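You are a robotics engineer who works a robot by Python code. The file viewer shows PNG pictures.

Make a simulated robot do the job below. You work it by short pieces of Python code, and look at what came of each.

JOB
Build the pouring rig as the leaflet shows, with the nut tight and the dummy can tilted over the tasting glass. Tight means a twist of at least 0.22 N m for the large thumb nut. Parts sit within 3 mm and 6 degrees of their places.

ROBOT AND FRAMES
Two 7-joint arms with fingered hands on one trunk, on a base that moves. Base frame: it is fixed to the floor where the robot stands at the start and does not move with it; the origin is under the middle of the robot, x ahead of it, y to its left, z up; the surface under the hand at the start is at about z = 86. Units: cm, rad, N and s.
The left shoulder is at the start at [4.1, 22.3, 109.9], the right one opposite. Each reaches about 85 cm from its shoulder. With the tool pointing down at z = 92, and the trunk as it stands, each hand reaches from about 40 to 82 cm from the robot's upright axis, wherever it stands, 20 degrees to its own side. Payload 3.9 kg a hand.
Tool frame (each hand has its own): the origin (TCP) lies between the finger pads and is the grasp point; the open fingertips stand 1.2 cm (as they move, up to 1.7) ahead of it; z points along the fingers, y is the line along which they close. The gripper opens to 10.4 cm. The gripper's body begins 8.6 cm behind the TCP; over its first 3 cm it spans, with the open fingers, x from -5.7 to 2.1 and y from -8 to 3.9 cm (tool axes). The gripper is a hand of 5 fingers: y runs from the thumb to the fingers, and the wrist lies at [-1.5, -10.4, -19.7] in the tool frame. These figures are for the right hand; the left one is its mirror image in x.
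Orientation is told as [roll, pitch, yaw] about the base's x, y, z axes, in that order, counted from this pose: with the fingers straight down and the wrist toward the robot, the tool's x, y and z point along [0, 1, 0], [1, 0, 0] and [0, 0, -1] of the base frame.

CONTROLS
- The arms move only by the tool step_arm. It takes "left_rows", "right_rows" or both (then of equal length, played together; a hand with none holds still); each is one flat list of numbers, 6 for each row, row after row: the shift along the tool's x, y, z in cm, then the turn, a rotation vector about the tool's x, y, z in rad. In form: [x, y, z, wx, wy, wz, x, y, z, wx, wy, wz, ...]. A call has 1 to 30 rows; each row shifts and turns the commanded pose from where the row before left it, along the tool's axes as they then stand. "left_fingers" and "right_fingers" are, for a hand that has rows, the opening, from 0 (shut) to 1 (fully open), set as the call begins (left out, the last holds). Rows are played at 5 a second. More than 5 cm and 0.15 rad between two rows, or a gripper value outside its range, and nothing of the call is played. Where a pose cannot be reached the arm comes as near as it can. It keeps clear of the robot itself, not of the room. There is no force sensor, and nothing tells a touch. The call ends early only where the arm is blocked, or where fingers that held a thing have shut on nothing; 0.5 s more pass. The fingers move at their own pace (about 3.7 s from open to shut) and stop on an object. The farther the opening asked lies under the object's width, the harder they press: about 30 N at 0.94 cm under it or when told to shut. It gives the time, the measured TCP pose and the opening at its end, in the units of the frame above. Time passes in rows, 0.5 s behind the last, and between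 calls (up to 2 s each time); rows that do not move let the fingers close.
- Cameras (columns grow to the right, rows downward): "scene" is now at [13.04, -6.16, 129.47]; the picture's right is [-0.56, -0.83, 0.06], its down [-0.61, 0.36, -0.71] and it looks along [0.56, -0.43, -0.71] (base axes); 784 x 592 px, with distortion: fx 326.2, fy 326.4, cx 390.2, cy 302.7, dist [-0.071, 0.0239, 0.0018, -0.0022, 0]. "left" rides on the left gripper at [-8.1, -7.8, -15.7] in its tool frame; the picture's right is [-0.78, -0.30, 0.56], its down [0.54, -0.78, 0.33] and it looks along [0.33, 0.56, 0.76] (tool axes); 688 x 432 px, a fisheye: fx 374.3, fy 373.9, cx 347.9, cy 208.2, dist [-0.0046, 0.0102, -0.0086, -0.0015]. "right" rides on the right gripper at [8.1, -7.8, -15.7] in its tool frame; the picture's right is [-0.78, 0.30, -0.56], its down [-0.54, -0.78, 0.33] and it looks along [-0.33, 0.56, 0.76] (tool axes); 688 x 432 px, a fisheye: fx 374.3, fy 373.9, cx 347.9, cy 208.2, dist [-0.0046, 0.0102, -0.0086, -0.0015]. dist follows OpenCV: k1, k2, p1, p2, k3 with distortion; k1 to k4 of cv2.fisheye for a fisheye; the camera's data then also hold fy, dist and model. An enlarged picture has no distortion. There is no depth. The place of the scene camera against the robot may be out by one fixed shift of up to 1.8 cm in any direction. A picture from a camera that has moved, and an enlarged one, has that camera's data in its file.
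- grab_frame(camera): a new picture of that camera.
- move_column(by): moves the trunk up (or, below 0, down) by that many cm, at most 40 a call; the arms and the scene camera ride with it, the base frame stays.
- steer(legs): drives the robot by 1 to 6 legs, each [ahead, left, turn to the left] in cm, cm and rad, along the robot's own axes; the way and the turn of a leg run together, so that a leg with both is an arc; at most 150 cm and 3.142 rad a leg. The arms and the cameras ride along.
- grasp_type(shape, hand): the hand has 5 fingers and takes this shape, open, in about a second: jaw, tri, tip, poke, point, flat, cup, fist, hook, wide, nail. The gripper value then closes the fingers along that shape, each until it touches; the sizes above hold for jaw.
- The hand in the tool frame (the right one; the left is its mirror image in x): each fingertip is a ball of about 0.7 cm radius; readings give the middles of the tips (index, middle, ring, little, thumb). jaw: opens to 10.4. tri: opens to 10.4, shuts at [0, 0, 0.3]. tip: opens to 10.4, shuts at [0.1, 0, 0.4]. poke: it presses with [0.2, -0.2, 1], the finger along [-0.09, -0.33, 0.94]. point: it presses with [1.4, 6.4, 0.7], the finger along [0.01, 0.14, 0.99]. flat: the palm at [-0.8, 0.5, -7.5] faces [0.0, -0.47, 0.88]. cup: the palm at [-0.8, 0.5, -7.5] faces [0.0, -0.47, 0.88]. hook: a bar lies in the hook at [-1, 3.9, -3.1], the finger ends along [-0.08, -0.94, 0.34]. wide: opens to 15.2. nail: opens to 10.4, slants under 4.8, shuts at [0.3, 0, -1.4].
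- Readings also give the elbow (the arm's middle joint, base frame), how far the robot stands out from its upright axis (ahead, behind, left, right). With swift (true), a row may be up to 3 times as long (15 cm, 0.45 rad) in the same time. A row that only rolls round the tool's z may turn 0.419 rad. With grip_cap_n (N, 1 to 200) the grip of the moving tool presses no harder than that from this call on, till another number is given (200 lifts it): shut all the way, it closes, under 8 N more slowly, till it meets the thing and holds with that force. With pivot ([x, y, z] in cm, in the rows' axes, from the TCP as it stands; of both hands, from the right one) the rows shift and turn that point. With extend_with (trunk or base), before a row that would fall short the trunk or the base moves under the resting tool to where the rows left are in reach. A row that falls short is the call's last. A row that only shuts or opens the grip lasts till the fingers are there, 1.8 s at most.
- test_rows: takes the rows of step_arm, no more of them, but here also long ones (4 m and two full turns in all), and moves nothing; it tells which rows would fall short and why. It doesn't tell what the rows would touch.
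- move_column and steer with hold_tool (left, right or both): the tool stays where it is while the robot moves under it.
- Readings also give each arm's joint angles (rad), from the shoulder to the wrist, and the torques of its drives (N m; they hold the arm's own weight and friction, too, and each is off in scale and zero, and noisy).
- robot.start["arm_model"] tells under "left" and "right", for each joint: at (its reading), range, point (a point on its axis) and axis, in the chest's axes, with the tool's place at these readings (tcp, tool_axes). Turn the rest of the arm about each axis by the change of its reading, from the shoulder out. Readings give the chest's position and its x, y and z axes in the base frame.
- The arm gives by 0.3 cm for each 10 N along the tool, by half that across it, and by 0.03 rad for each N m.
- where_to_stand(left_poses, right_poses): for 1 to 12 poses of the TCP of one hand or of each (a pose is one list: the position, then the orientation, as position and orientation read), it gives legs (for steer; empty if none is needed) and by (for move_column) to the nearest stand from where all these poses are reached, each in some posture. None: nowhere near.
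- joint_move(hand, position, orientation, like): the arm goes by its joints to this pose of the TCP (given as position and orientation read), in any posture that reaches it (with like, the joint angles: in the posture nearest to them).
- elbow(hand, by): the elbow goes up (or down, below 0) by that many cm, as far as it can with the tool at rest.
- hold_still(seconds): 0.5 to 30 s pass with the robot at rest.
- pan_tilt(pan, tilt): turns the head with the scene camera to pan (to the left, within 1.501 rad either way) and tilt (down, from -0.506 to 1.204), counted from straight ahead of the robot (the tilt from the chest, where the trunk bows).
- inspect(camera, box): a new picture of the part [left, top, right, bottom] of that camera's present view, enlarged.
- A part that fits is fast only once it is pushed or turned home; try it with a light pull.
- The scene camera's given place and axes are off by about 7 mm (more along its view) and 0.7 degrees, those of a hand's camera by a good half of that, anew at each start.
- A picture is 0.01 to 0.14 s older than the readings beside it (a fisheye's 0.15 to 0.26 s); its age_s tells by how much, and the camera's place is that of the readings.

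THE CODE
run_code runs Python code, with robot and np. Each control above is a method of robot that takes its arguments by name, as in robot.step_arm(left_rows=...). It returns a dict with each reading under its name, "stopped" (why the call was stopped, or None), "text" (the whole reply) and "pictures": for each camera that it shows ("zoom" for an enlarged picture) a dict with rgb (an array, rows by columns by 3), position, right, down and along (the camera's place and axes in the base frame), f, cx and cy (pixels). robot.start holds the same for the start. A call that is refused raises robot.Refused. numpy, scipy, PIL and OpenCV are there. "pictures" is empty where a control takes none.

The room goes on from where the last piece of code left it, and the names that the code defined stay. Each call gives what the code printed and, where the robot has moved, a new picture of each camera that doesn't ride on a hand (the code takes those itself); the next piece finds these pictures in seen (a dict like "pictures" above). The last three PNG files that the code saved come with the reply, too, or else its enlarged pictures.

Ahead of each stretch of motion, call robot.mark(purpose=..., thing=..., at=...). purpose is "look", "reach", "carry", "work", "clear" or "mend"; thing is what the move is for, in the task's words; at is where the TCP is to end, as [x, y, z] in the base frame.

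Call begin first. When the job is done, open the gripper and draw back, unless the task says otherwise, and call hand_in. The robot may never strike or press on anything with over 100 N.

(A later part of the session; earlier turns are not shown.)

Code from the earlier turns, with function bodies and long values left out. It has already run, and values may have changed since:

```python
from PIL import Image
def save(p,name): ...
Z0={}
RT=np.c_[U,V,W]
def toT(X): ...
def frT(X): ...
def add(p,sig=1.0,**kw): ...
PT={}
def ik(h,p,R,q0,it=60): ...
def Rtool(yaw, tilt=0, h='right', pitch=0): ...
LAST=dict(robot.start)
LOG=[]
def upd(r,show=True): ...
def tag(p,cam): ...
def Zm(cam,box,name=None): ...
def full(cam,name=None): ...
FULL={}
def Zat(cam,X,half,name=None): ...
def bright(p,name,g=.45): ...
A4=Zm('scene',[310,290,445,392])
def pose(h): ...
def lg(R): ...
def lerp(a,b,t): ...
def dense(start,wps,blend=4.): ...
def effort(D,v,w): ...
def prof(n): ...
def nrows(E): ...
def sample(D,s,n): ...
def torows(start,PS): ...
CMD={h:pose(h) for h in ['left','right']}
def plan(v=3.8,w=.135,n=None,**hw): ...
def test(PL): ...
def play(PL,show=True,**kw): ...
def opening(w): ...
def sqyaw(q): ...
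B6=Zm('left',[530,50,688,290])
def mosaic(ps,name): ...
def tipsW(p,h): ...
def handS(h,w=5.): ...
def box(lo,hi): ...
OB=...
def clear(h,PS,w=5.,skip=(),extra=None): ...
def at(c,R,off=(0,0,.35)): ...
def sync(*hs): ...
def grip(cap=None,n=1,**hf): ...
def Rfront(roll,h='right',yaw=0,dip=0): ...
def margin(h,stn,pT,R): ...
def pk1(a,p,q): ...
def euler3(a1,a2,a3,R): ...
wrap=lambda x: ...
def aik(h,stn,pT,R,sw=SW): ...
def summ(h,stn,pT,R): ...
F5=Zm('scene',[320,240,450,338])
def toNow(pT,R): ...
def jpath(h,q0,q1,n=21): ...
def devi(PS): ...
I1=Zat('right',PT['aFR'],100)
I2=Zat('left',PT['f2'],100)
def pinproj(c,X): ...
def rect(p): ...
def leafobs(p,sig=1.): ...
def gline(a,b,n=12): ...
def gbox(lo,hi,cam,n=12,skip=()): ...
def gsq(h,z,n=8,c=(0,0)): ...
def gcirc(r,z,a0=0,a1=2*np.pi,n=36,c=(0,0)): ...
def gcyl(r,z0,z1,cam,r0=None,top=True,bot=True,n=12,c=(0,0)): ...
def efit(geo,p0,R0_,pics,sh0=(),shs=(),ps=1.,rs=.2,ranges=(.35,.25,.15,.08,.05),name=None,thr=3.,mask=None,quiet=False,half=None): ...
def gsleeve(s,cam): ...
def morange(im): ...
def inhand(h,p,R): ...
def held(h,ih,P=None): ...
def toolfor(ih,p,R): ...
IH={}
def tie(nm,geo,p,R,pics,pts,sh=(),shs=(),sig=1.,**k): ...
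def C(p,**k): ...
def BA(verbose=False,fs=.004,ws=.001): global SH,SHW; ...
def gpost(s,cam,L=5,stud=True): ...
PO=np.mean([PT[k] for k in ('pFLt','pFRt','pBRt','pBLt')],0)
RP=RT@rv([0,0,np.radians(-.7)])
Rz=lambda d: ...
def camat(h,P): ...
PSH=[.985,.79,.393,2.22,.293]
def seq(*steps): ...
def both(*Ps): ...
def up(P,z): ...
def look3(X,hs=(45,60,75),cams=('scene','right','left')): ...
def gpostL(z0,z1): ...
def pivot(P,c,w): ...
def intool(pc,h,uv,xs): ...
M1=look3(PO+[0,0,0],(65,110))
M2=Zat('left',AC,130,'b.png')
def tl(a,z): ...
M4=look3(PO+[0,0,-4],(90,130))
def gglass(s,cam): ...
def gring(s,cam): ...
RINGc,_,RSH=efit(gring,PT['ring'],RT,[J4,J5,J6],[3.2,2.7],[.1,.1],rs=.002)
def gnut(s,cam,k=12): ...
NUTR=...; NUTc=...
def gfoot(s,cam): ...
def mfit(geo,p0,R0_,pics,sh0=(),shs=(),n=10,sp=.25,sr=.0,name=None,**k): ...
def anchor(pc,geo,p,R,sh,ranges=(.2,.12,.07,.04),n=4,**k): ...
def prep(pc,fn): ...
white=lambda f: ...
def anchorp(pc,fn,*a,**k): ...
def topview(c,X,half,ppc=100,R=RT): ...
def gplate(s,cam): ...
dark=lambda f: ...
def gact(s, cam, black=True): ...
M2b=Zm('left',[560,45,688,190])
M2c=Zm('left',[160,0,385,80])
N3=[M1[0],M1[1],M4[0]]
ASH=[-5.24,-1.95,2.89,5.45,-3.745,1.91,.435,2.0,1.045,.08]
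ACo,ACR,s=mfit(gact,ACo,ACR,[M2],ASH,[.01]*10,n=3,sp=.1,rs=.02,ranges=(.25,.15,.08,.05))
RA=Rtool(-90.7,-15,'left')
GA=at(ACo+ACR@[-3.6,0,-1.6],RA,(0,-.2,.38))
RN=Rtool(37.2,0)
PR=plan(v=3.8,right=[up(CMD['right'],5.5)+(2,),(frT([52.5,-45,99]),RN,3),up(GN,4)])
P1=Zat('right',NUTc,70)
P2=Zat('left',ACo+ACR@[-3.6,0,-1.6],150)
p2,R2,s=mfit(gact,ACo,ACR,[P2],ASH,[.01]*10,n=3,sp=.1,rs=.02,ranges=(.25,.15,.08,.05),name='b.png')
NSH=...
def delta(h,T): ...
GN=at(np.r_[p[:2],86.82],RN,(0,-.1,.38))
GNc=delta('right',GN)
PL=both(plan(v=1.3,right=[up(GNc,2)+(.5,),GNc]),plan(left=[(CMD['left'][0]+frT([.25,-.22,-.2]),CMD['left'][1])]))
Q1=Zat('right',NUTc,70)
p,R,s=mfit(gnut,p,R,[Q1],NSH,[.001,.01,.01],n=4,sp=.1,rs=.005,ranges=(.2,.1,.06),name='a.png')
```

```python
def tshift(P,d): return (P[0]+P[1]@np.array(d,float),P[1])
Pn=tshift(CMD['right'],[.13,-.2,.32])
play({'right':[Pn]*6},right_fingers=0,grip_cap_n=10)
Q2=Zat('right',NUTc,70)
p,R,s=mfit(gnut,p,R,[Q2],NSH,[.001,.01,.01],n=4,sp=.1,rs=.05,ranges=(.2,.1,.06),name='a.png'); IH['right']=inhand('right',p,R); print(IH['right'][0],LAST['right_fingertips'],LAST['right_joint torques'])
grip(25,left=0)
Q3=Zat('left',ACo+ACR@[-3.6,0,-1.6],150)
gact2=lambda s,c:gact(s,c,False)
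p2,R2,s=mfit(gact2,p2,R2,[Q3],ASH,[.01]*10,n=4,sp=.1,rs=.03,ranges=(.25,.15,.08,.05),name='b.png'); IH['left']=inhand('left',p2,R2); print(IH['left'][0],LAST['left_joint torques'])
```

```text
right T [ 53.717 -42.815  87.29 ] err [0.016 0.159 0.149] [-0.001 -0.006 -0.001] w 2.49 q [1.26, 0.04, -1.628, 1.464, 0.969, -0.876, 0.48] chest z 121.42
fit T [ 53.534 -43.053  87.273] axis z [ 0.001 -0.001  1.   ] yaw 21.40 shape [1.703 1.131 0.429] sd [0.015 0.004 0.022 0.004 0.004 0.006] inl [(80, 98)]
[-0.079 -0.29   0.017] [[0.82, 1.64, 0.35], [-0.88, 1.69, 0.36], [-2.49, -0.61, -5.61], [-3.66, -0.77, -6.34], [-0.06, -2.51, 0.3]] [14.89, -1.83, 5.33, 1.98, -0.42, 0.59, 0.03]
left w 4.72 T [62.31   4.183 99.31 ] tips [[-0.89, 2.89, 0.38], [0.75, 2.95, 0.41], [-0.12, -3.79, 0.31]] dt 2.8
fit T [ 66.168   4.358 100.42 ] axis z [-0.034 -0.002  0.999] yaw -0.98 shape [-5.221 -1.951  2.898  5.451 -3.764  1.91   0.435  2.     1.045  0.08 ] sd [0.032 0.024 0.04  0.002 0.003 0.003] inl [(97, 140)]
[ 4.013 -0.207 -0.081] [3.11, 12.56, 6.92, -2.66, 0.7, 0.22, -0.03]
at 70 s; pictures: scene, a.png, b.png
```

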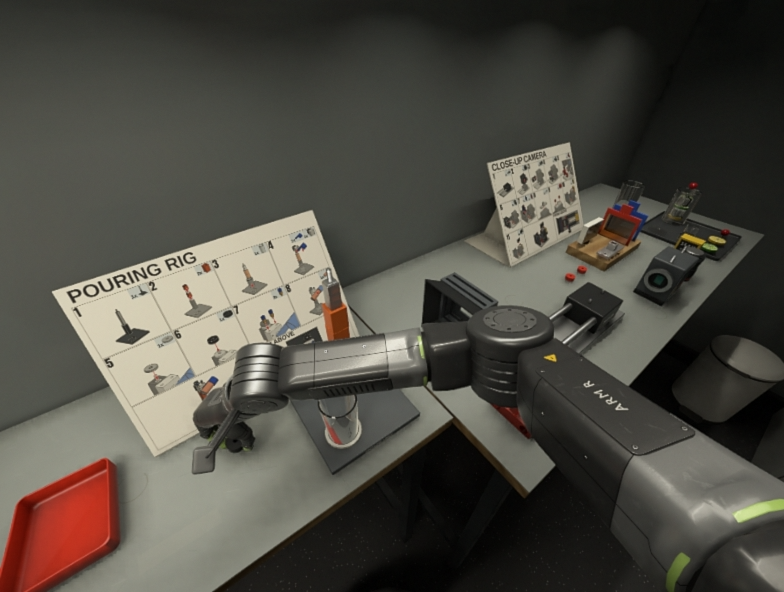

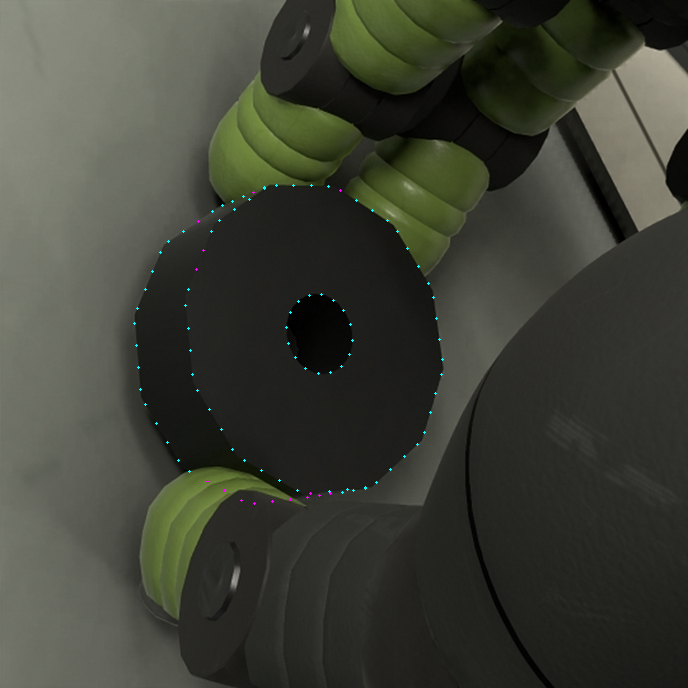

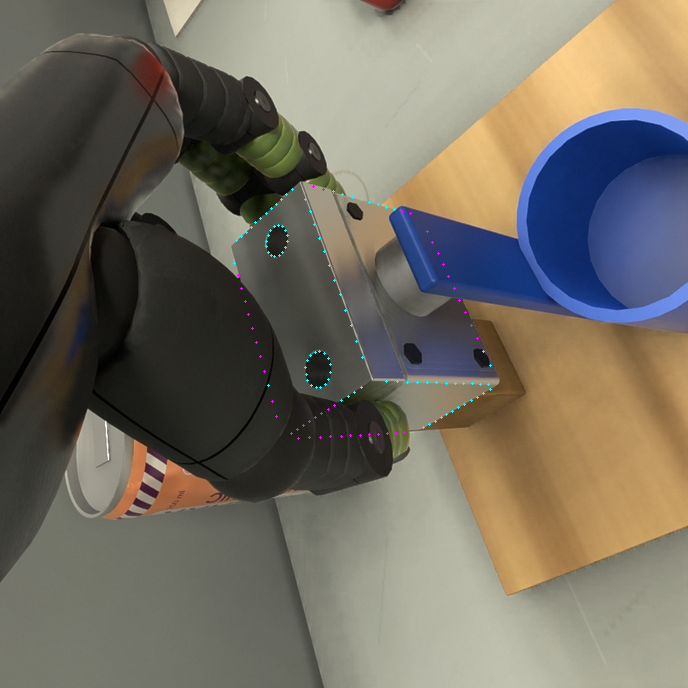

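```python
WR=(frT([51.5,-82.5,111]),Rtool(70,0))
PR=plan(v=4,right=[up(CMD['right'],6)+(3,),(frT([46,-50,106]),Rtool(45,0),6),(frT([42,-66,110]),Rtool(55,0),6),WR]); clear('right',PR['right'],3.3)
HA=toolfor(IH['left'],PO+[0,0,2.22+.9+5.05],RP)
PLl=plan(v=1.0,left=[up(CMD['left'],6.5)])
r=test(both(PR,PLl)); assert 'every row is in reach' in r['text']
test(plan(left=[up(CMD['left'],6.5)+(1,),(frT([60,-12,113]),RA,8),(frT([54,-45,118.5]),RA,8),HA]))
robot.mark(purpose='carry',thing='actuator with cradle',at=(HA[0]-[0,0,8]).tolist())
play(both(PR,PLl))
Q4=Zat('left',held('left',IH['left'])[0]+ACR@[-3.6,0,-1.6],150)
p2,R2,s=mfit(gact2,*held('left',IH['left']),[Q4],ASH,[.01]*10,n=5,sp=.1,sr=.03,rs=.1,ranges=(.25,.15,.08,.05),name='b.png'); IH['left']=inhand('left',p2,R2); print(IH['left'][0],LAST['left_joint torques'])
Q5=Zat('right',held('right',IH['right'])[0],70)
p,R,s=mfit(gnut,*held('right',IH['right']),[Q5],NSH,[.001,.01,.01],n=4,sp=.1,rs=.05,ranges=(.2,.1,.06)); print(inhand('right',p,R)[0])
Q6=Zat('scene',p,40); mosaic([Q5,Q6],'a.png'); Image.fromarray(np.vstack([FULL['right']['rgb'],FULL['left']['rgb']])).save('c.png')
```

```text
right clear {'leaflet': (3.84, 0, [-0.9, 3.7, -1.2]), 'table': (2.18, 0, [-0.9, 2.3, 0.4]), 'post': (4.96, 8, [-4.3, 2.2, -3.9])}
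16 every row is in reach
left fingertips at the last pose, as now bent (base frame): [[60.0, -14.3, 105.0], [61.6, -14.7, 105.4], [62.5, -11.3, 112.0], [63.4, -11.4, 112.9], [62.6, -8.1, 105.3]]
right fingertips at the last pose, as now bent (base frame): [[29.3, -90.9, 110.6], [30.8, -91.8, 110.6], [30.8, -94.5, 117.5], [31.8, -95.3, 118.0], [27.7, -94.7, 110.7]]
23 every row is in reach
left fingertips at the last pose, as now bent (base frame): [[30.8, -78.2, 117.3], [32.4, -78.6, 117.7], [33.5, -75.2, 124.3], [34.5, -75.3, 125.2], [33.3, -72.0, 117.6]]
right T [ 51.597 -82.255 110.91 ] err [ 0.097  0.245 -0.09 ] [-0.006  0.001  0.003] w 2.24 q [1.585, 0.529, -1.182, 0.93, 1.948, -1.658, -1.175] chest z 121.33
left T [ 62.591   4.173 105.55 ] err [-0.022  0.132  0.081] [0.    0.003 0.004] w 4.47 q [0.974, 1.799, -1.04, 1.204, 2.4, -1.431, -1.847] chest z 121.33
fit T [ 66.404   4.388 106.671] axis z [ 0.005 -0.005  1.   ] yaw -1.94 shape [-5.226 -1.952  2.898  5.451 -3.757  1.907  0.437  2.     1.045  0.08 ] sd [0.031 0.023 0.039 0.002 0.003 0.003] inl [(99, 140)]
[ 3.971 -0.246 -0.107] [4.05, 12.53, 8.66, -2.13, 1.36, 0.34, -0.05]
fit T [ 51.612 -82.315 111.12 ] axis z [-0.018  0.01   1.   ] yaw 53.90 shape [1.703 1.127 0.431] sd [0.014 0.006 0.022 0.004 0.003 0.006] inl [(81, 98)]
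[-0.034 -0.053 -0.21 ]
at 74 s; pictures: scene, b.png, a.png, c.png
```

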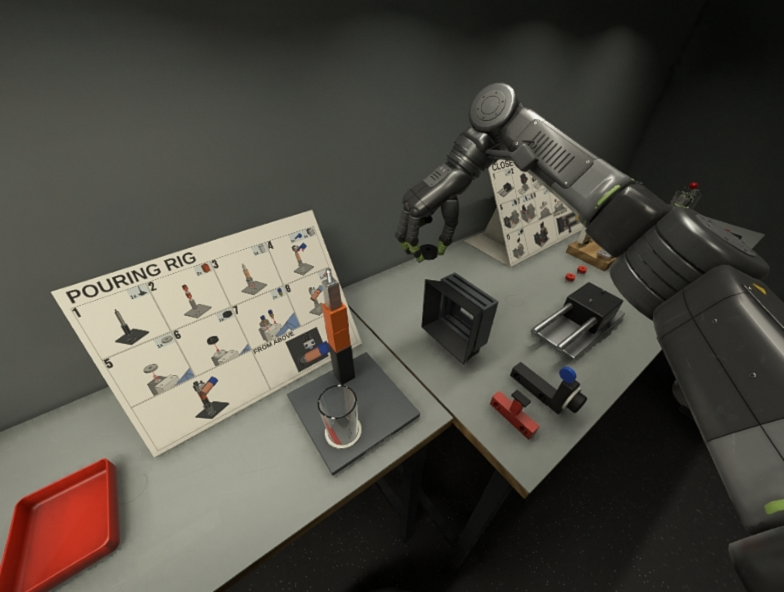

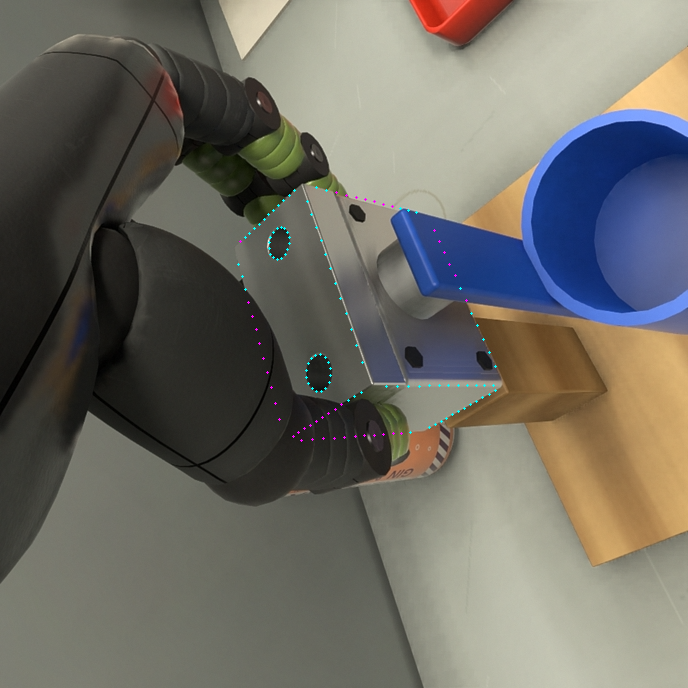

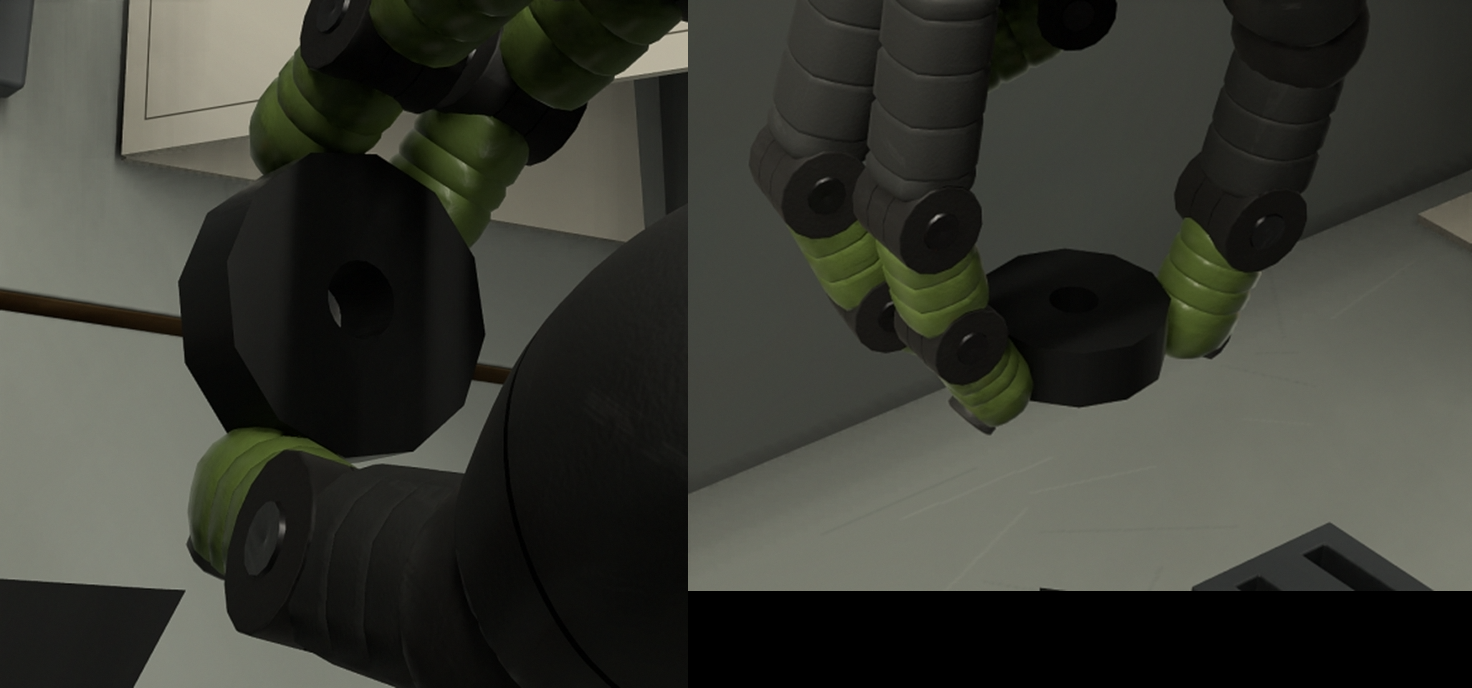

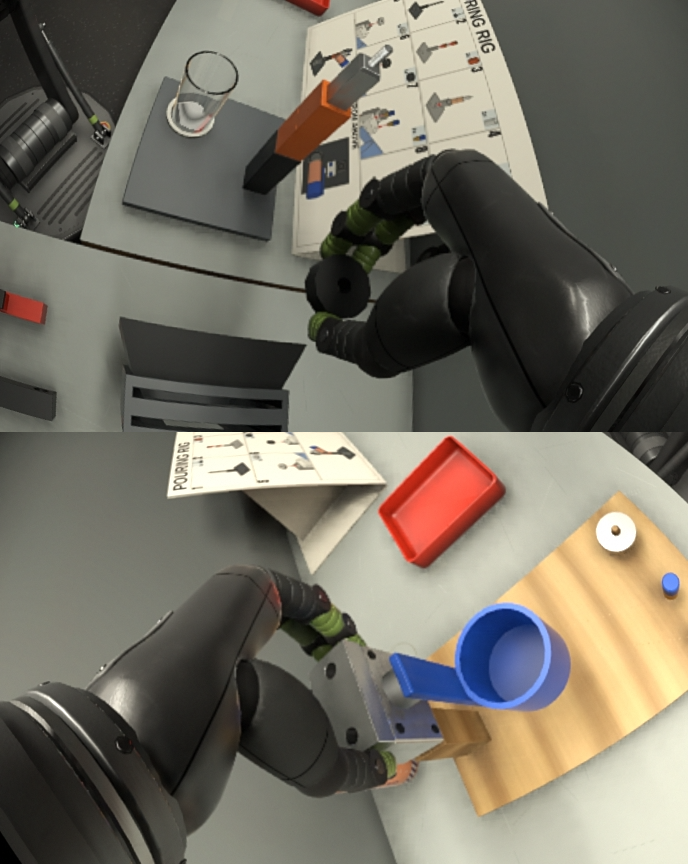

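```python
IH['right']=inhand('right',p,R)
Q7=Zat('right',PO,50); Q8=Zm('right',[285,0,545,255]); print(leafobs(Q8))
efit(lambda s,c:gpost(s,c,4),PO,RP,[Q7],PSH,[.001]*5,ps=.06,rs=.002)
HA=toolfor(IH['left'],PO+[0,0,2.22+.9+5.05],RP)
PL=plan(v=3.8,left=[(frT([61,-6,113]),RA,5),(frT([54,-42,119]),HA[1],10),HA]); r=test(PL); assert 'every row is in reach' in r['text']
play(PL)
R1=look3(PO+frT([-2,0,3]),(80,110)); R1.append(Zat('left',held('left',IH['left'])[0]+ACR@[-3.6,0,-1.6],150))
p2,R2,s=mfit(gact2,*held('left',IH['left']),R1[2:],ASH,[.01]*10,n=5,sp=.1,sr=.03,rs=.1,ranges=(.25,.15,.08,.05),name='b.png'); print(inhand('left',p2,R2)[0])
mosaic(R1[:2],'a.png')
```

```text
31
fit T [ 54.098 -65.092 110.637] axis z [-0.001 -0.     1.   ] yaw -0.86 shape [0.985 0.791 0.393 2.22  0.293] sd [0.017 0.029 0.02  0.002 0.001 0.002] inl [(94, 106)]
21 every row is in reach
left fingertips at the last pose, as now bent (base frame): [[31.0, -78.3, 117.2], [32.5, -78.8, 117.6], [33.2, -75.5, 124.7], [34.2, -75.6, 125.6], [33.4, -72.1, 117.5]]
left T [ 50.556 -65.258 117.76 ] err [ 0.09  -0.006  0.061] [-0.     0.004  0.   ] w 4.4 q [1.506, 0.244, -0.944, 1.676, 1.175, -1.58, 0.07] chest z 121.35
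fit T [ 54.2   -64.901 118.799] axis z [-0.014  0.012  1.   ] yaw 3.01 shape [-5.232 -1.953  2.889  5.451 -3.75   1.917  0.434  2.     1.045  0.08 ] sd [0.033 0.025 0.044 0.002 0.004 0.003] inl [(93, 140)]
[ 3.794 -0.301 -0.068]
at 80 s; pictures: scene, b.png, a.png
```

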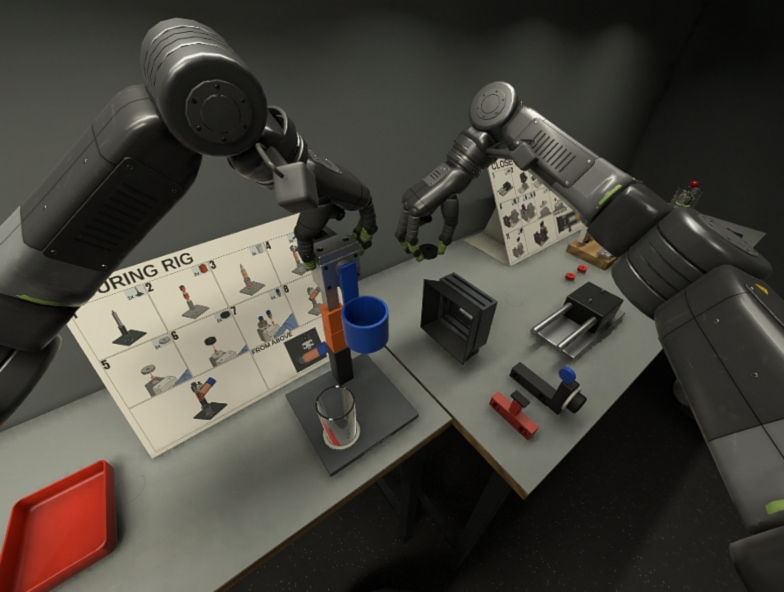

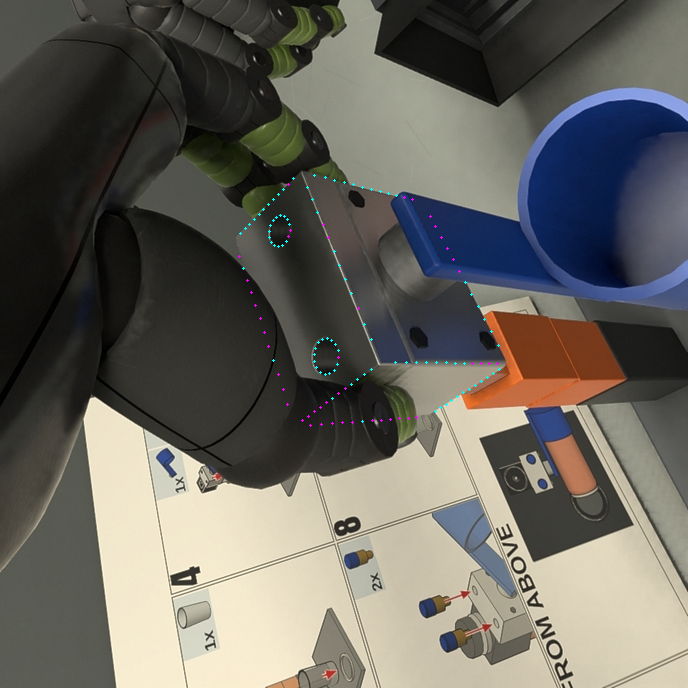

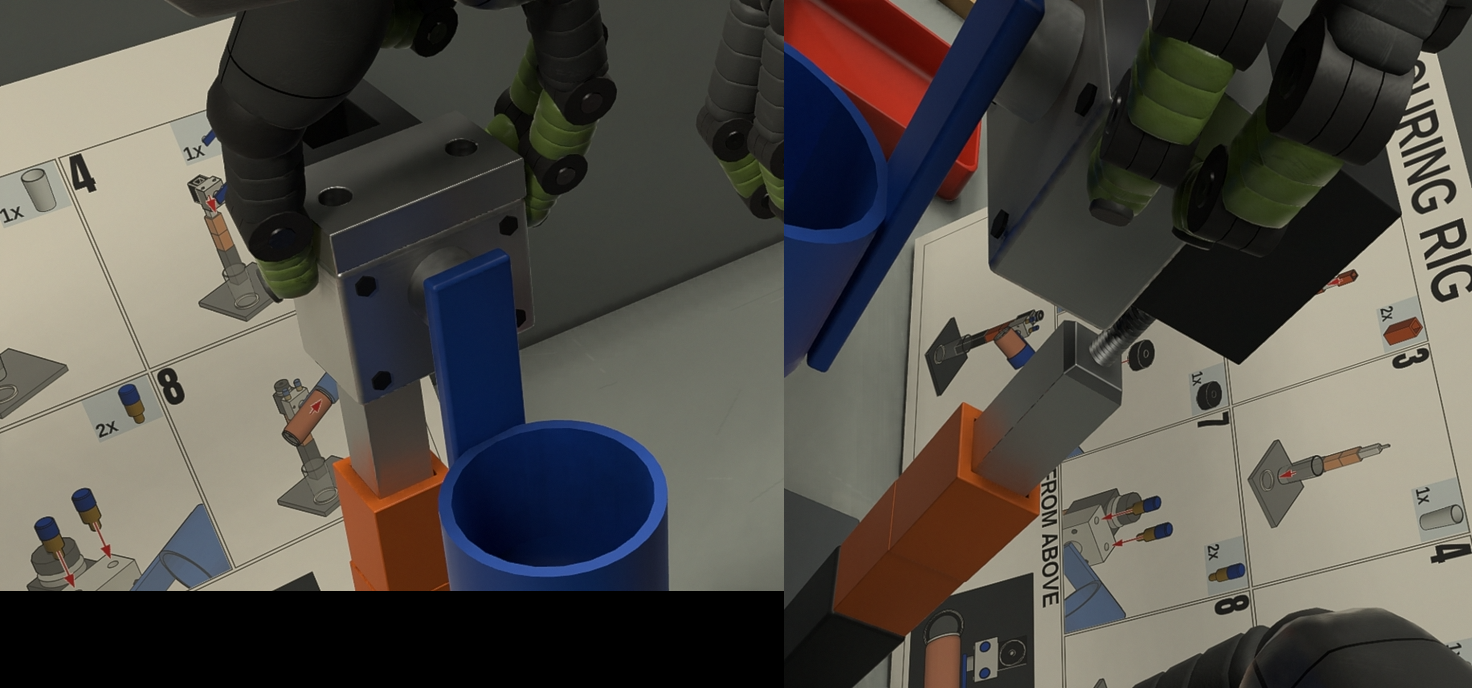

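```python
def gstack(s,cam): return gpostL(-4.6,-2.3)(s,cam)+gsq(1.475,-4.87,8)
cs2=[anchor(R1[0],gstack,PO,RP,PSH),anchor(R1[1],lambda s,c:gpost(s,c,4.5,False),PO,RP,PSH)]
def gact3(s,cam): return gact(s,cam,False)+gbox([-1.95,-2,-s[10]],[2,2,-.08],cam,10)
ASH3=ASH+[4.95]
for cc in (cs2[:1],cs2[1:],cs2):
    p,R,s=mfit(gact3,p2,R2,cc,ASH3,[.01]*10+[.05],n=6,sp=.1,sr=.01,ps=.1,rs=.05,ranges=(.2,.12,.07,.04),name='a.png'); print('bottom off',toT(p-5*R[:,2]-PO))
```

```text
fit T [ 54.21  -64.798 110.661] axis z [0. 0. 1.] yaw -0.68 shape [0.985 0.79  0.393 2.22  0.293] sd [0.041 0.018 0.039 0.002 0.002 0.002] inl [(81, 92)]
fit T [ 54.122 -64.96  110.618] axis z [ 0.    -0.001  1.   ] yaw -0.72 shape [0.985 0.79  0.393 2.22  0.293] sd [0.024 0.039 0.03  0.002 0.002 0.002] inl [(71, 74)]
fit T [ 54.247 -64.696 118.878] axis z [-0.019  0.001  1.   ] yaw 3.03 shape [-5.242 -1.951  2.892  5.45  -3.745  1.918  0.426  2.     1.045  0.08   4.992] sd [0.05  0.024 0.033 0.002 0.003 0.002] inl [(119, 230)]
bottom off [0.075 0.25  3.213]
fit T [ 54.218 -64.76  118.807] axis z [0.011 0.023 1.   ] yaw 2.38 shape [-5.238 -1.951  2.892  5.452 -3.741  1.911  0.437  2.     1.045  0.08   5.011] sd [0.017 0.032 0.013 0.002 0.002 0.003] inl [(80, 230)]
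bottom off [-0.102  0.072  3.142]
fit T [ 54.249 -64.742 118.799] axis z [0.   0.01 1.  ] yaw 2.32 shape [-5.247 -1.949  2.889  5.448 -3.739  1.913  0.431  2.     1.045  0.08   5.029] sd [0.008 0.007 0.005 0.002 0.001 0.001] inl [(121, 230), (74, 230)]
bottom off [-0.021  0.159  3.133]
at 80 s; pictures: a.png
```

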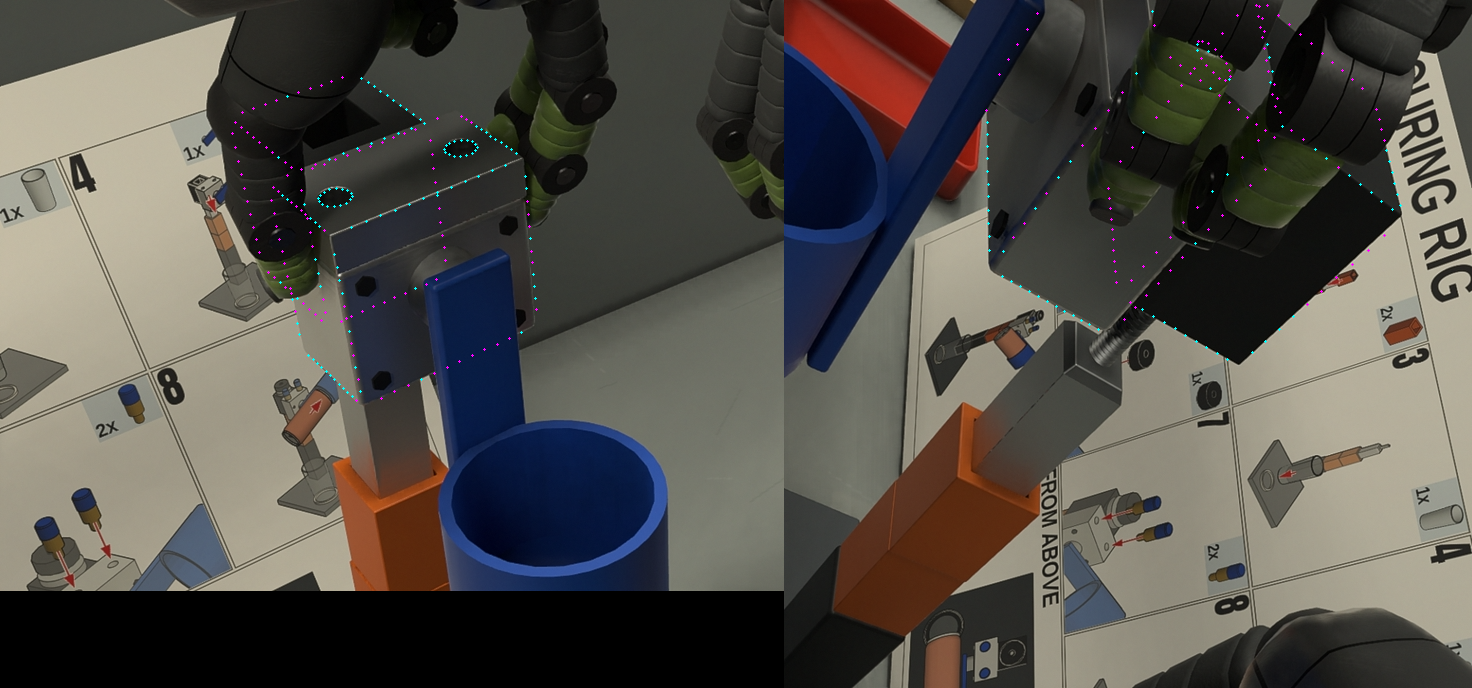

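```python
ASH3=list(s); IH['left']=inhand('left',p,R)
T1=delta('left',toolfor(IH['left'],PO+[0,0,5.03+.6],RP))
play(plan(v=1.2,left=[up(T1,1.8)+(.5,),T1]))
def meas_act(nm='a.png'):
    Rr_=look3(PO+frT([-2,0,1]),(80,110))
    cs2=[anchor(Rr_[0],lambda s,c:gpostL(-4.6,-3.8)(s,c)+gsq(1.475,-4.87,8)+gpostL(-8.5,-5.2)([1.475],c),PO,RP,PSH),anchor(Rr_[1],lambda s,c:gpostL(-4.6,-2.5)(s,c)+gsq(1.475,-4.87,8),PO,RP,PSH)]
    p,R,s=mfit(gact3,*held('left',IH['left']),cs2,ASH3,[.005]*11,n=6,sp=.1,sr=.01,ps=.1,rs=.05,ranges=(.2,.12,.07,.04),name=nm); off=toT(p-5.03*R[:,2]-PO); print('bottom off',off); return p,R,off
p,R,off=meas_act()
```

```text
left T [ 50.374 -65.036 115.16 ] err [-0.089  0.217 -0.03 ] [-0.    -0.001  0.002] w 4.38 q [1.456, 0.264, -0.96, 1.705, 1.171, -1.546, 0.021] chest z 121.35
fit T [ 54.289 -64.827 110.573] axis z [0.001 0.003 1.   ] yaw -0.69 shape [0.985 0.79  0.393 2.22  0.293] sd [0.042 0.019 0.039 0.002 0.002 0.002] inl [(88, 152)]
fit T [ 54.105 -64.969 110.551] axis z [-0.  0.  1.] yaw -0.76 shape [0.985 0.79  0.393 2.22  0.293] sd [0.022 0.035 0.036 0.002 0.002 0.002] inl [(80, 92)]
fit T [ 54.159 -64.812 116.512] axis z [-0.022 -0.014  1.   ] yaw -1.31 shape [-5.245 -1.948  2.888  5.449 -3.739  1.915  0.427  2.     1.045  0.08   5.029] sd [0.006 0.006 0.005 0.002 0.001 0.001] inl [(128, 230), (78, 230)]
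bottom off [0.004 0.207 0.818]
at 81 s; pictures: scene, a.png
```

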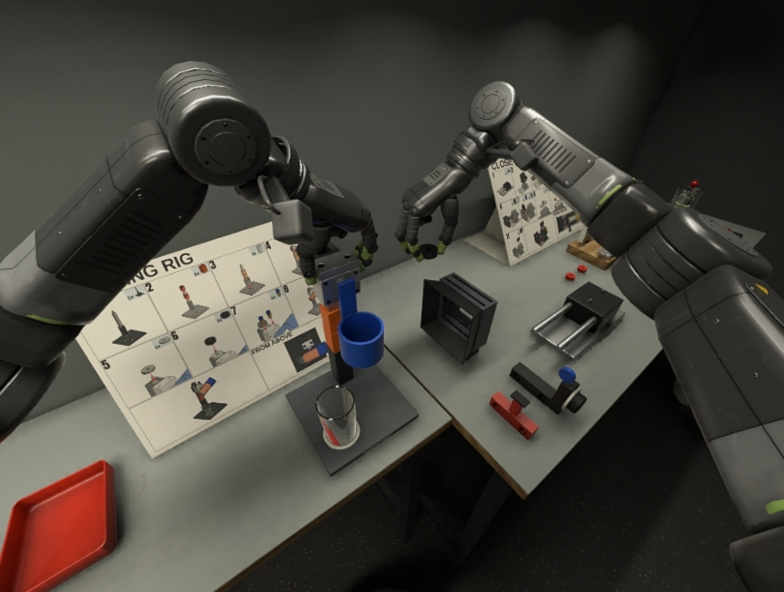

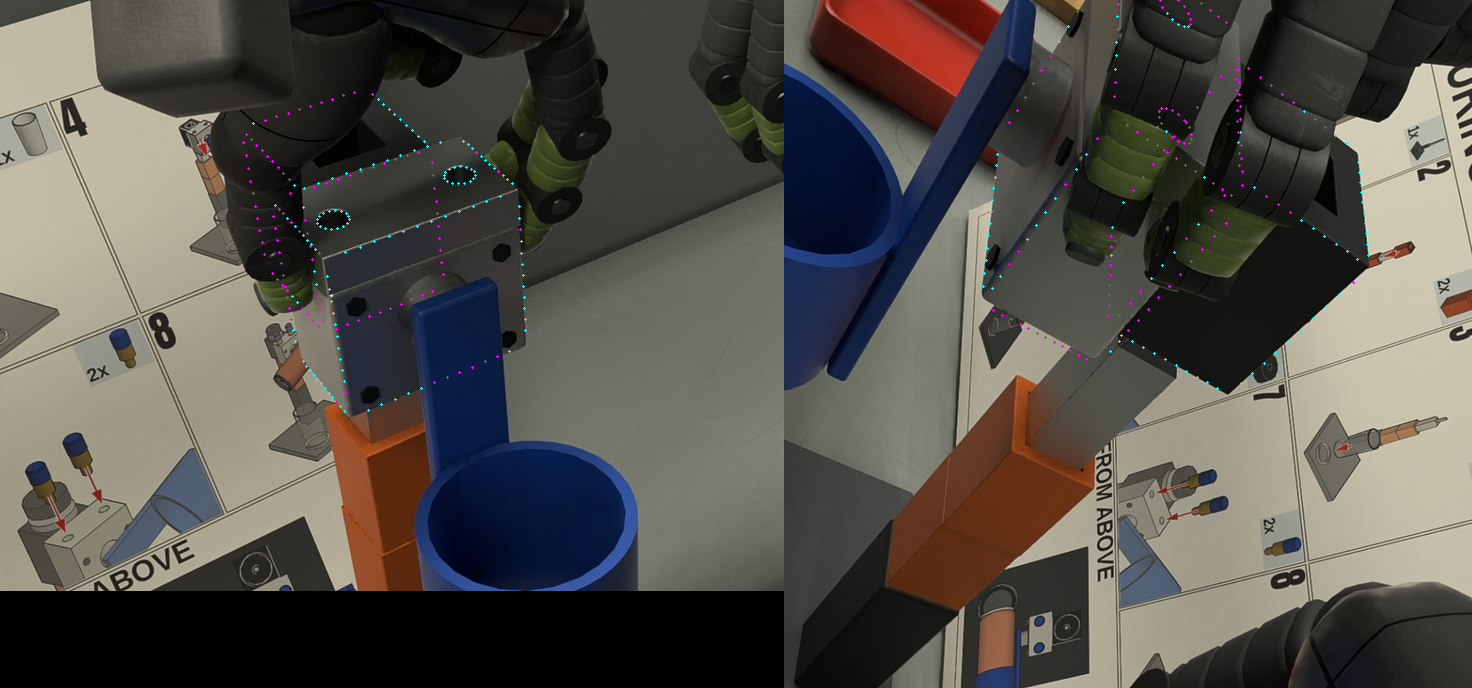

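```python
T2=(CMD['left'][0]+frT([.02,-.16,0]),CMD['left'][1]); tq0=np.array(LAST['left_joint torques'])
play(plan(v=.7,left=[up(T2,-.25)+(.1,),up(T2,-2.0)])); print(np.array(LAST['left_joint torques'])-tq0)
p,R,off=meas_act()
assert off[2]<-.8
play(plan(v=1.1,left=[up(T2,-5.55)])); print(np.array(LAST['left_joint torques'])-tq0)
R2_=look3(PO+frT([-2,0,-3]),(90,110)); mosaic(R2_,'b.png')
```

```text
left T [ 50.443 -65.184 113.37 ] err [-0.039  0.23   0.18 ] [ 0.002 -0.001  0.005] w 4.37 q [1.419, 0.271, -0.979, 1.717, 1.141, -1.52, 0.023] chest z 121.35
[-0.28  0.27  0.36 -0.39 -0.28  0.29 -0.16]
fit T [ 54.106 -64.824 110.789] axis z [-0.001 -0.003  1.   ] yaw -0.70 shape [0.985 0.79  0.393 2.22  0.293] sd [0.042 0.021 0.04  0.002 0.002 0.002] inl [(70, 152)]
fit T [ 54.031 -65.051 110.784] axis z [ 0.001 -0.     1.   ] yaw -0.71 shape [0.985 0.79  0.393 2.22  0.293] sd [0.024 0.037 0.039 0.002 0.002 0.002] inl [(53, 92)]
fit T [ 54.308 -64.977 114.358] axis z [ 0.015 -0.016  1.   ] yaw -2.40 shape [-5.248 -1.947  2.888  5.447 -3.739  1.914  0.43   2.     1.045  0.08   5.033] sd [0.005 0.006 0.005 0.002 0.001 0.001] inl [(120, 230), (102, 230)]
bottom off [-0.033  0.052 -1.337]
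left T [ 50.582 -65.241 109.89 ] err [0.099 0.173 0.25 ] [0.    0.001 0.004] w 4.37 q [1.349, 0.293, -1.011, 1.754, 1.089, -1.473, 0.024] chest z 121.35
[ 0.3  -0.71  0.45  0.3  -0.25  0.13 -0.15]
at 84 s; pictures: scene, a.png, b.png
```

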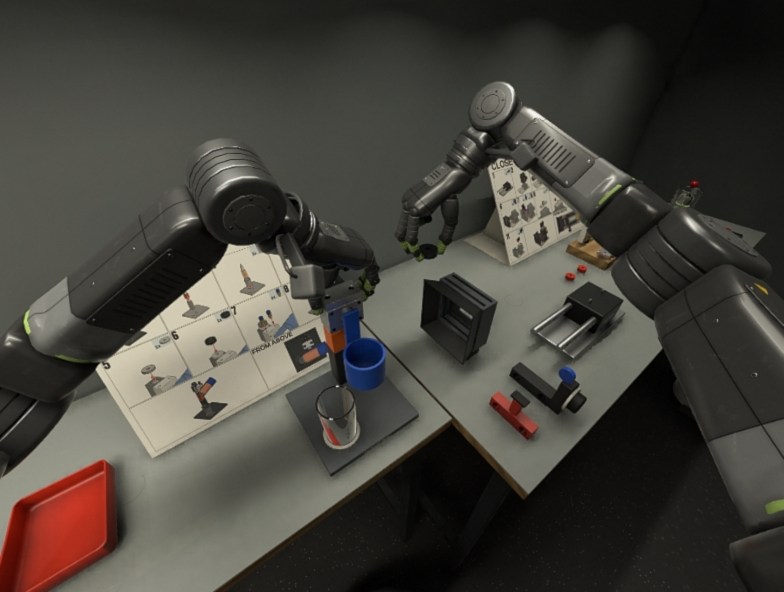

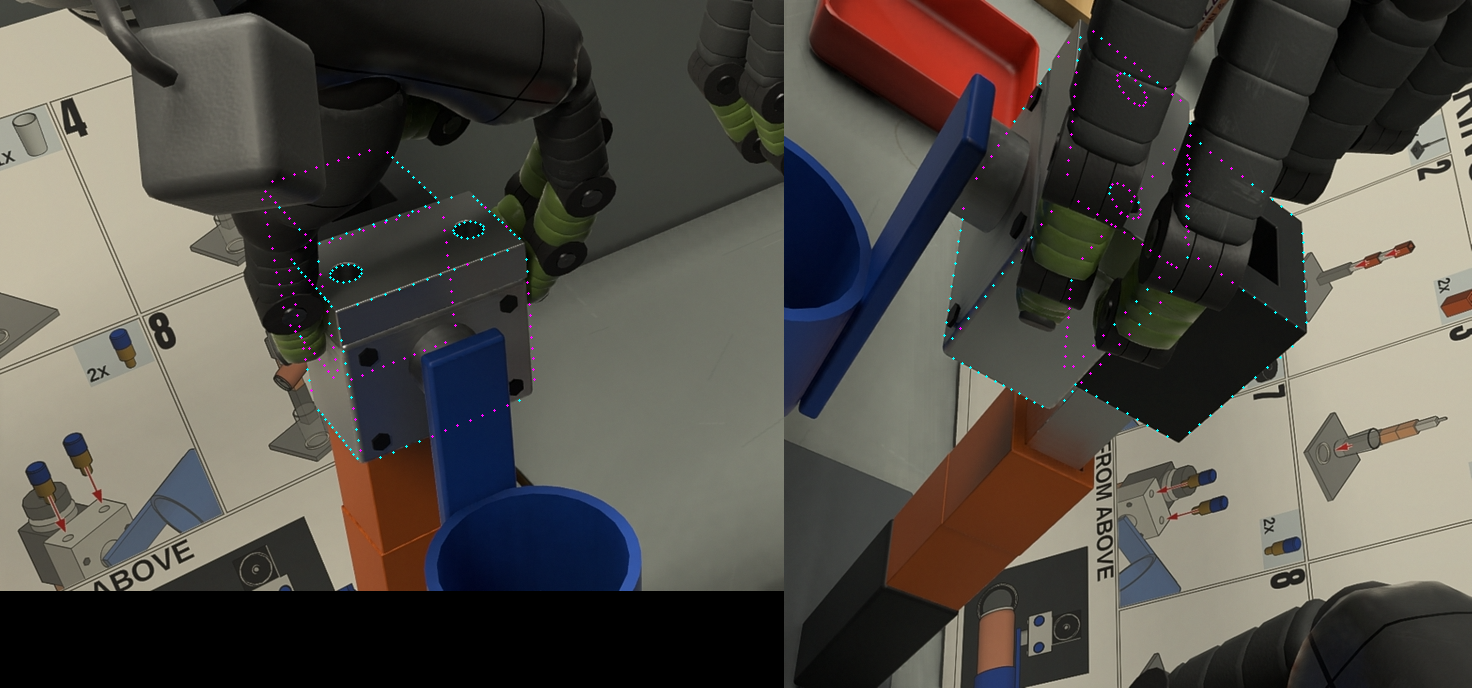

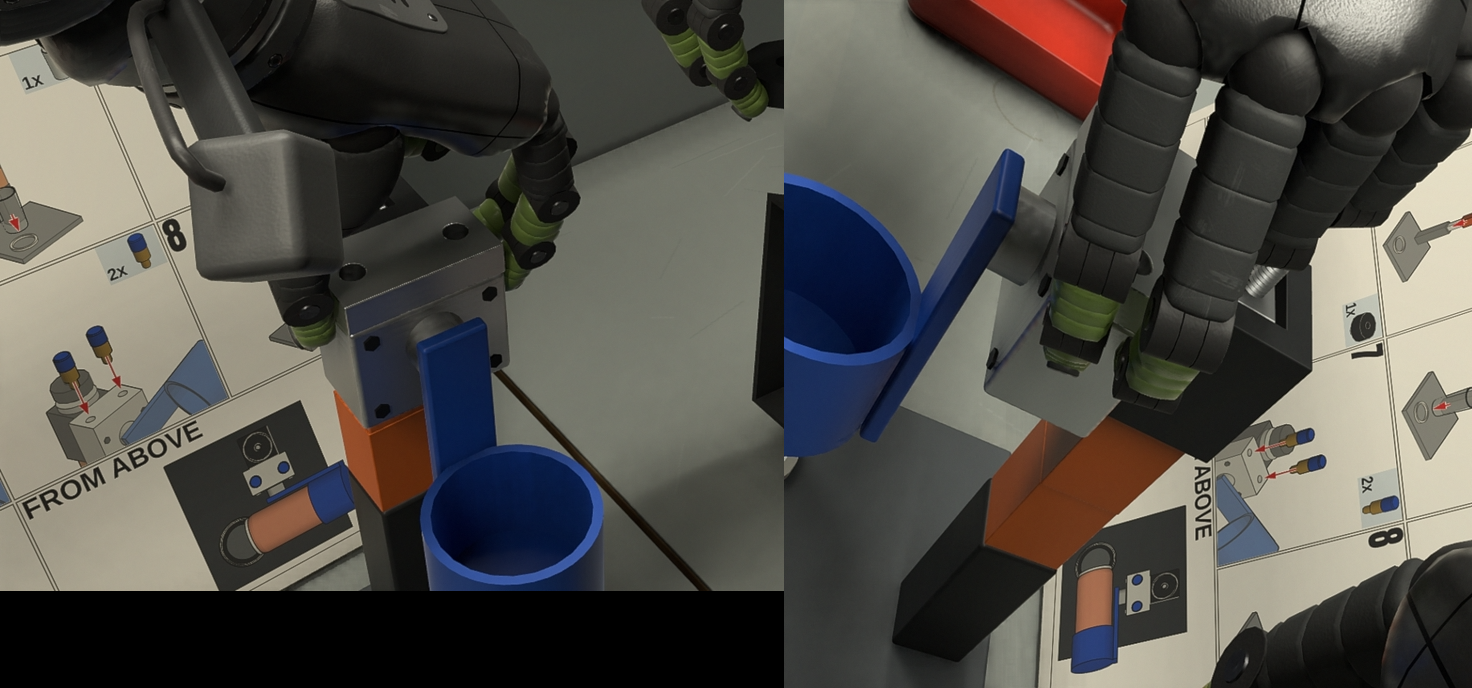

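```python
def gwash(s,cam): return gcyl(s[0],-s[1],0,cam,n=3)+gcirc(s[2],0,n=16)
Wc=PT['wpeg']-[0,0,.55]
for pc in (A4,B6,M2b,I2): p,R,s=mfit(gwash,Wc,RT,[pc],[1.82,.5,.43],[.001,.1,.03],n=3,sp=.1,rs=.005,ranges=(.2,.1,.06,.04))
Wc,_,WSH=mfit(gwash,Wc,RT,[A4,B6,M2b,I2],[1.82,.5,.43],[.1,.1,.03],n=3,sp=.1,rs=.005,ranges=(.2,.1,.06,.04))
OB['act']=box([64.5,2.8,86],[67.7,6,99.5]); OB['board']=box([41,-5.1,86],[69.4,12.3,87.25]); OB['head']=box([47.5,-68,105],[56.3,-62,110.9]); OB['cup']=box([41.2,-68,99],[47.5,-61.8,103.8])
OB['f1']=box([43.45,9,87],[45,10.55,89.65]);OB['f2']=box([43.4,4.55,87],[44.95,6.1,89.65])
RW=Rtool(-35,0,'left'); GW=at(Wc-[0,0,WSH[1]/2],RW,(0,-.15,.37))
PL=plan(v=4.6,left=[up(CMD['left'],7)+(2.5,),(frT([52,-40,115]),Rtool(-70,0,'left'),10),(frT([46,-5,99]),RW,4),up(GW,4)]); clear('left',PL['left'],7.5); r=test(PL); assert 'every row is in reach' in r['text']
robot.mark(purpose='clear',thing='actuator',at=up(CMD['left'],7)[0].tolist())
grip(left=opening(7.3))
robot.mark(purpose='reach',thing='washer',at=GW[0].tolist())
play(PL)
S1_=look3(PO+frT([-2,0,-1]),(60,90))
p,R,s=mfit(gact3,PO+[0,0,.2],RP,S1_,ASH3,[.005]*11,n=6,sp=.1,sr=.01,ps=.1,rs=.05,ranges=(.2,.12,.07,.04),name='a.png'); AP=(p,R)
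S2_=Zat('left',Wc,70); p,R,s=mfit(gwash,Wc,RT,[S2_],WSH,[.001,.02,.01],n=4,sp=.1,rs=.005,ranges=(.2,.1,.06,.04),name='b.png'); save(FULL['left'],'c.png')
```

```text
fit T [44.976 -1.202 88.348] axis z [-0. -0.  1.] yaw -0.00 shape [1.82  0.612 0.439] sd [0.081 0.007 0.108 0.004 0.004 0.005] inl [(67, 76)]
fit T [44.684 -1.379 88.589] axis z [-0.001  0.001  1.   ] yaw 0.00 shape [1.82  0.603 0.438] sd [0.016 0.036 0.053 0.004 0.004 0.005] inl [(68, 76)]
fit T [44.481 -1.399 88.436] axis z [-0. -0.  1.] yaw -0.00 shape [1.82  0.051 0.44 ] sd [0.014 0.032 0.069 0.005 0.005 0.005] inl [(72, 76)]
fit T [44.739 -1.507 88.42 ] axis z [-0.     0.001  1.   ] yaw 0.00 shape [1.82  0.566 0.434] sd [0.049 0.112 0.197 0.005 0.005 0.005] inl [(68, 76)]
fit T [44.582 -1.178 88.893] axis z [-0.003  0.001  1.   ] yaw 0.00 shape [1.793 0.604 0.432] sd [0.003 0.004 0.007 0.003 0.004 0.005] inl [(68, 76), (69, 76), (70, 76), (66, 76)]
left clear {'post': (3.18, 0, [-0.0, -4.4, 0.2]), 'stud': (2.39, 0, [2.6, 1.0, -3.3]), 'board': (4.63, 18, [-0.9, 4.4, 0.4]), 'head': (0.36, 0, [-0.0, -4.4, 0.2]), 'f2': (4.25, 18, [-0.0, -4.4, 0.2])}
19 every row is in reach
left fingertips at the last pose, as now bent (base frame): [[44.0, -15.1, 92.6], [45.4, -13.8, 92.6], [44.5, -10.4, 99.5], [45.3, -9.5, 100.1], [40.4, -9.3, 92.7]]
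left w 7.44 T [ 50.364 -65.194 109.79 ] tips [[-0.87, 4.39, 0.48], [0.87, 4.38, 0.39], [-0.09, -4.55, 0.24]] dt 1.7
left T [44.792 -0.766 93.23 ] err [0.087 0.497 0.269] [ 0.002 -0.001  0.005] w 7.43 q [1.267, 2.358, -1.799, 2.112, 2.063, -0.527, -0.822] chest z 121.32
fit T [ 54.097 -64.774 110.924] axis z [ 0.01 -0.    1.  ] yaw -2.33 shape [-5.247 -1.956  2.886  5.448 -3.743  1.907  0.433  2.     1.045  0.08   5.032] sd [0.005 0.004 0.005 0.001 0.001 0.001] inl [(124, 230), (150, 230)]
fit T [44.845 -1.341 88.693] axis z [-0.001 -0.001  1.   ] yaw 0.00 shape [1.793 0.605 0.436] sd [0.017 0.003 0.032 0.004 0.004 0.005] inl [(66, 76)]
at 91 s; pictures: scene, a.png, b.png, c.png
```

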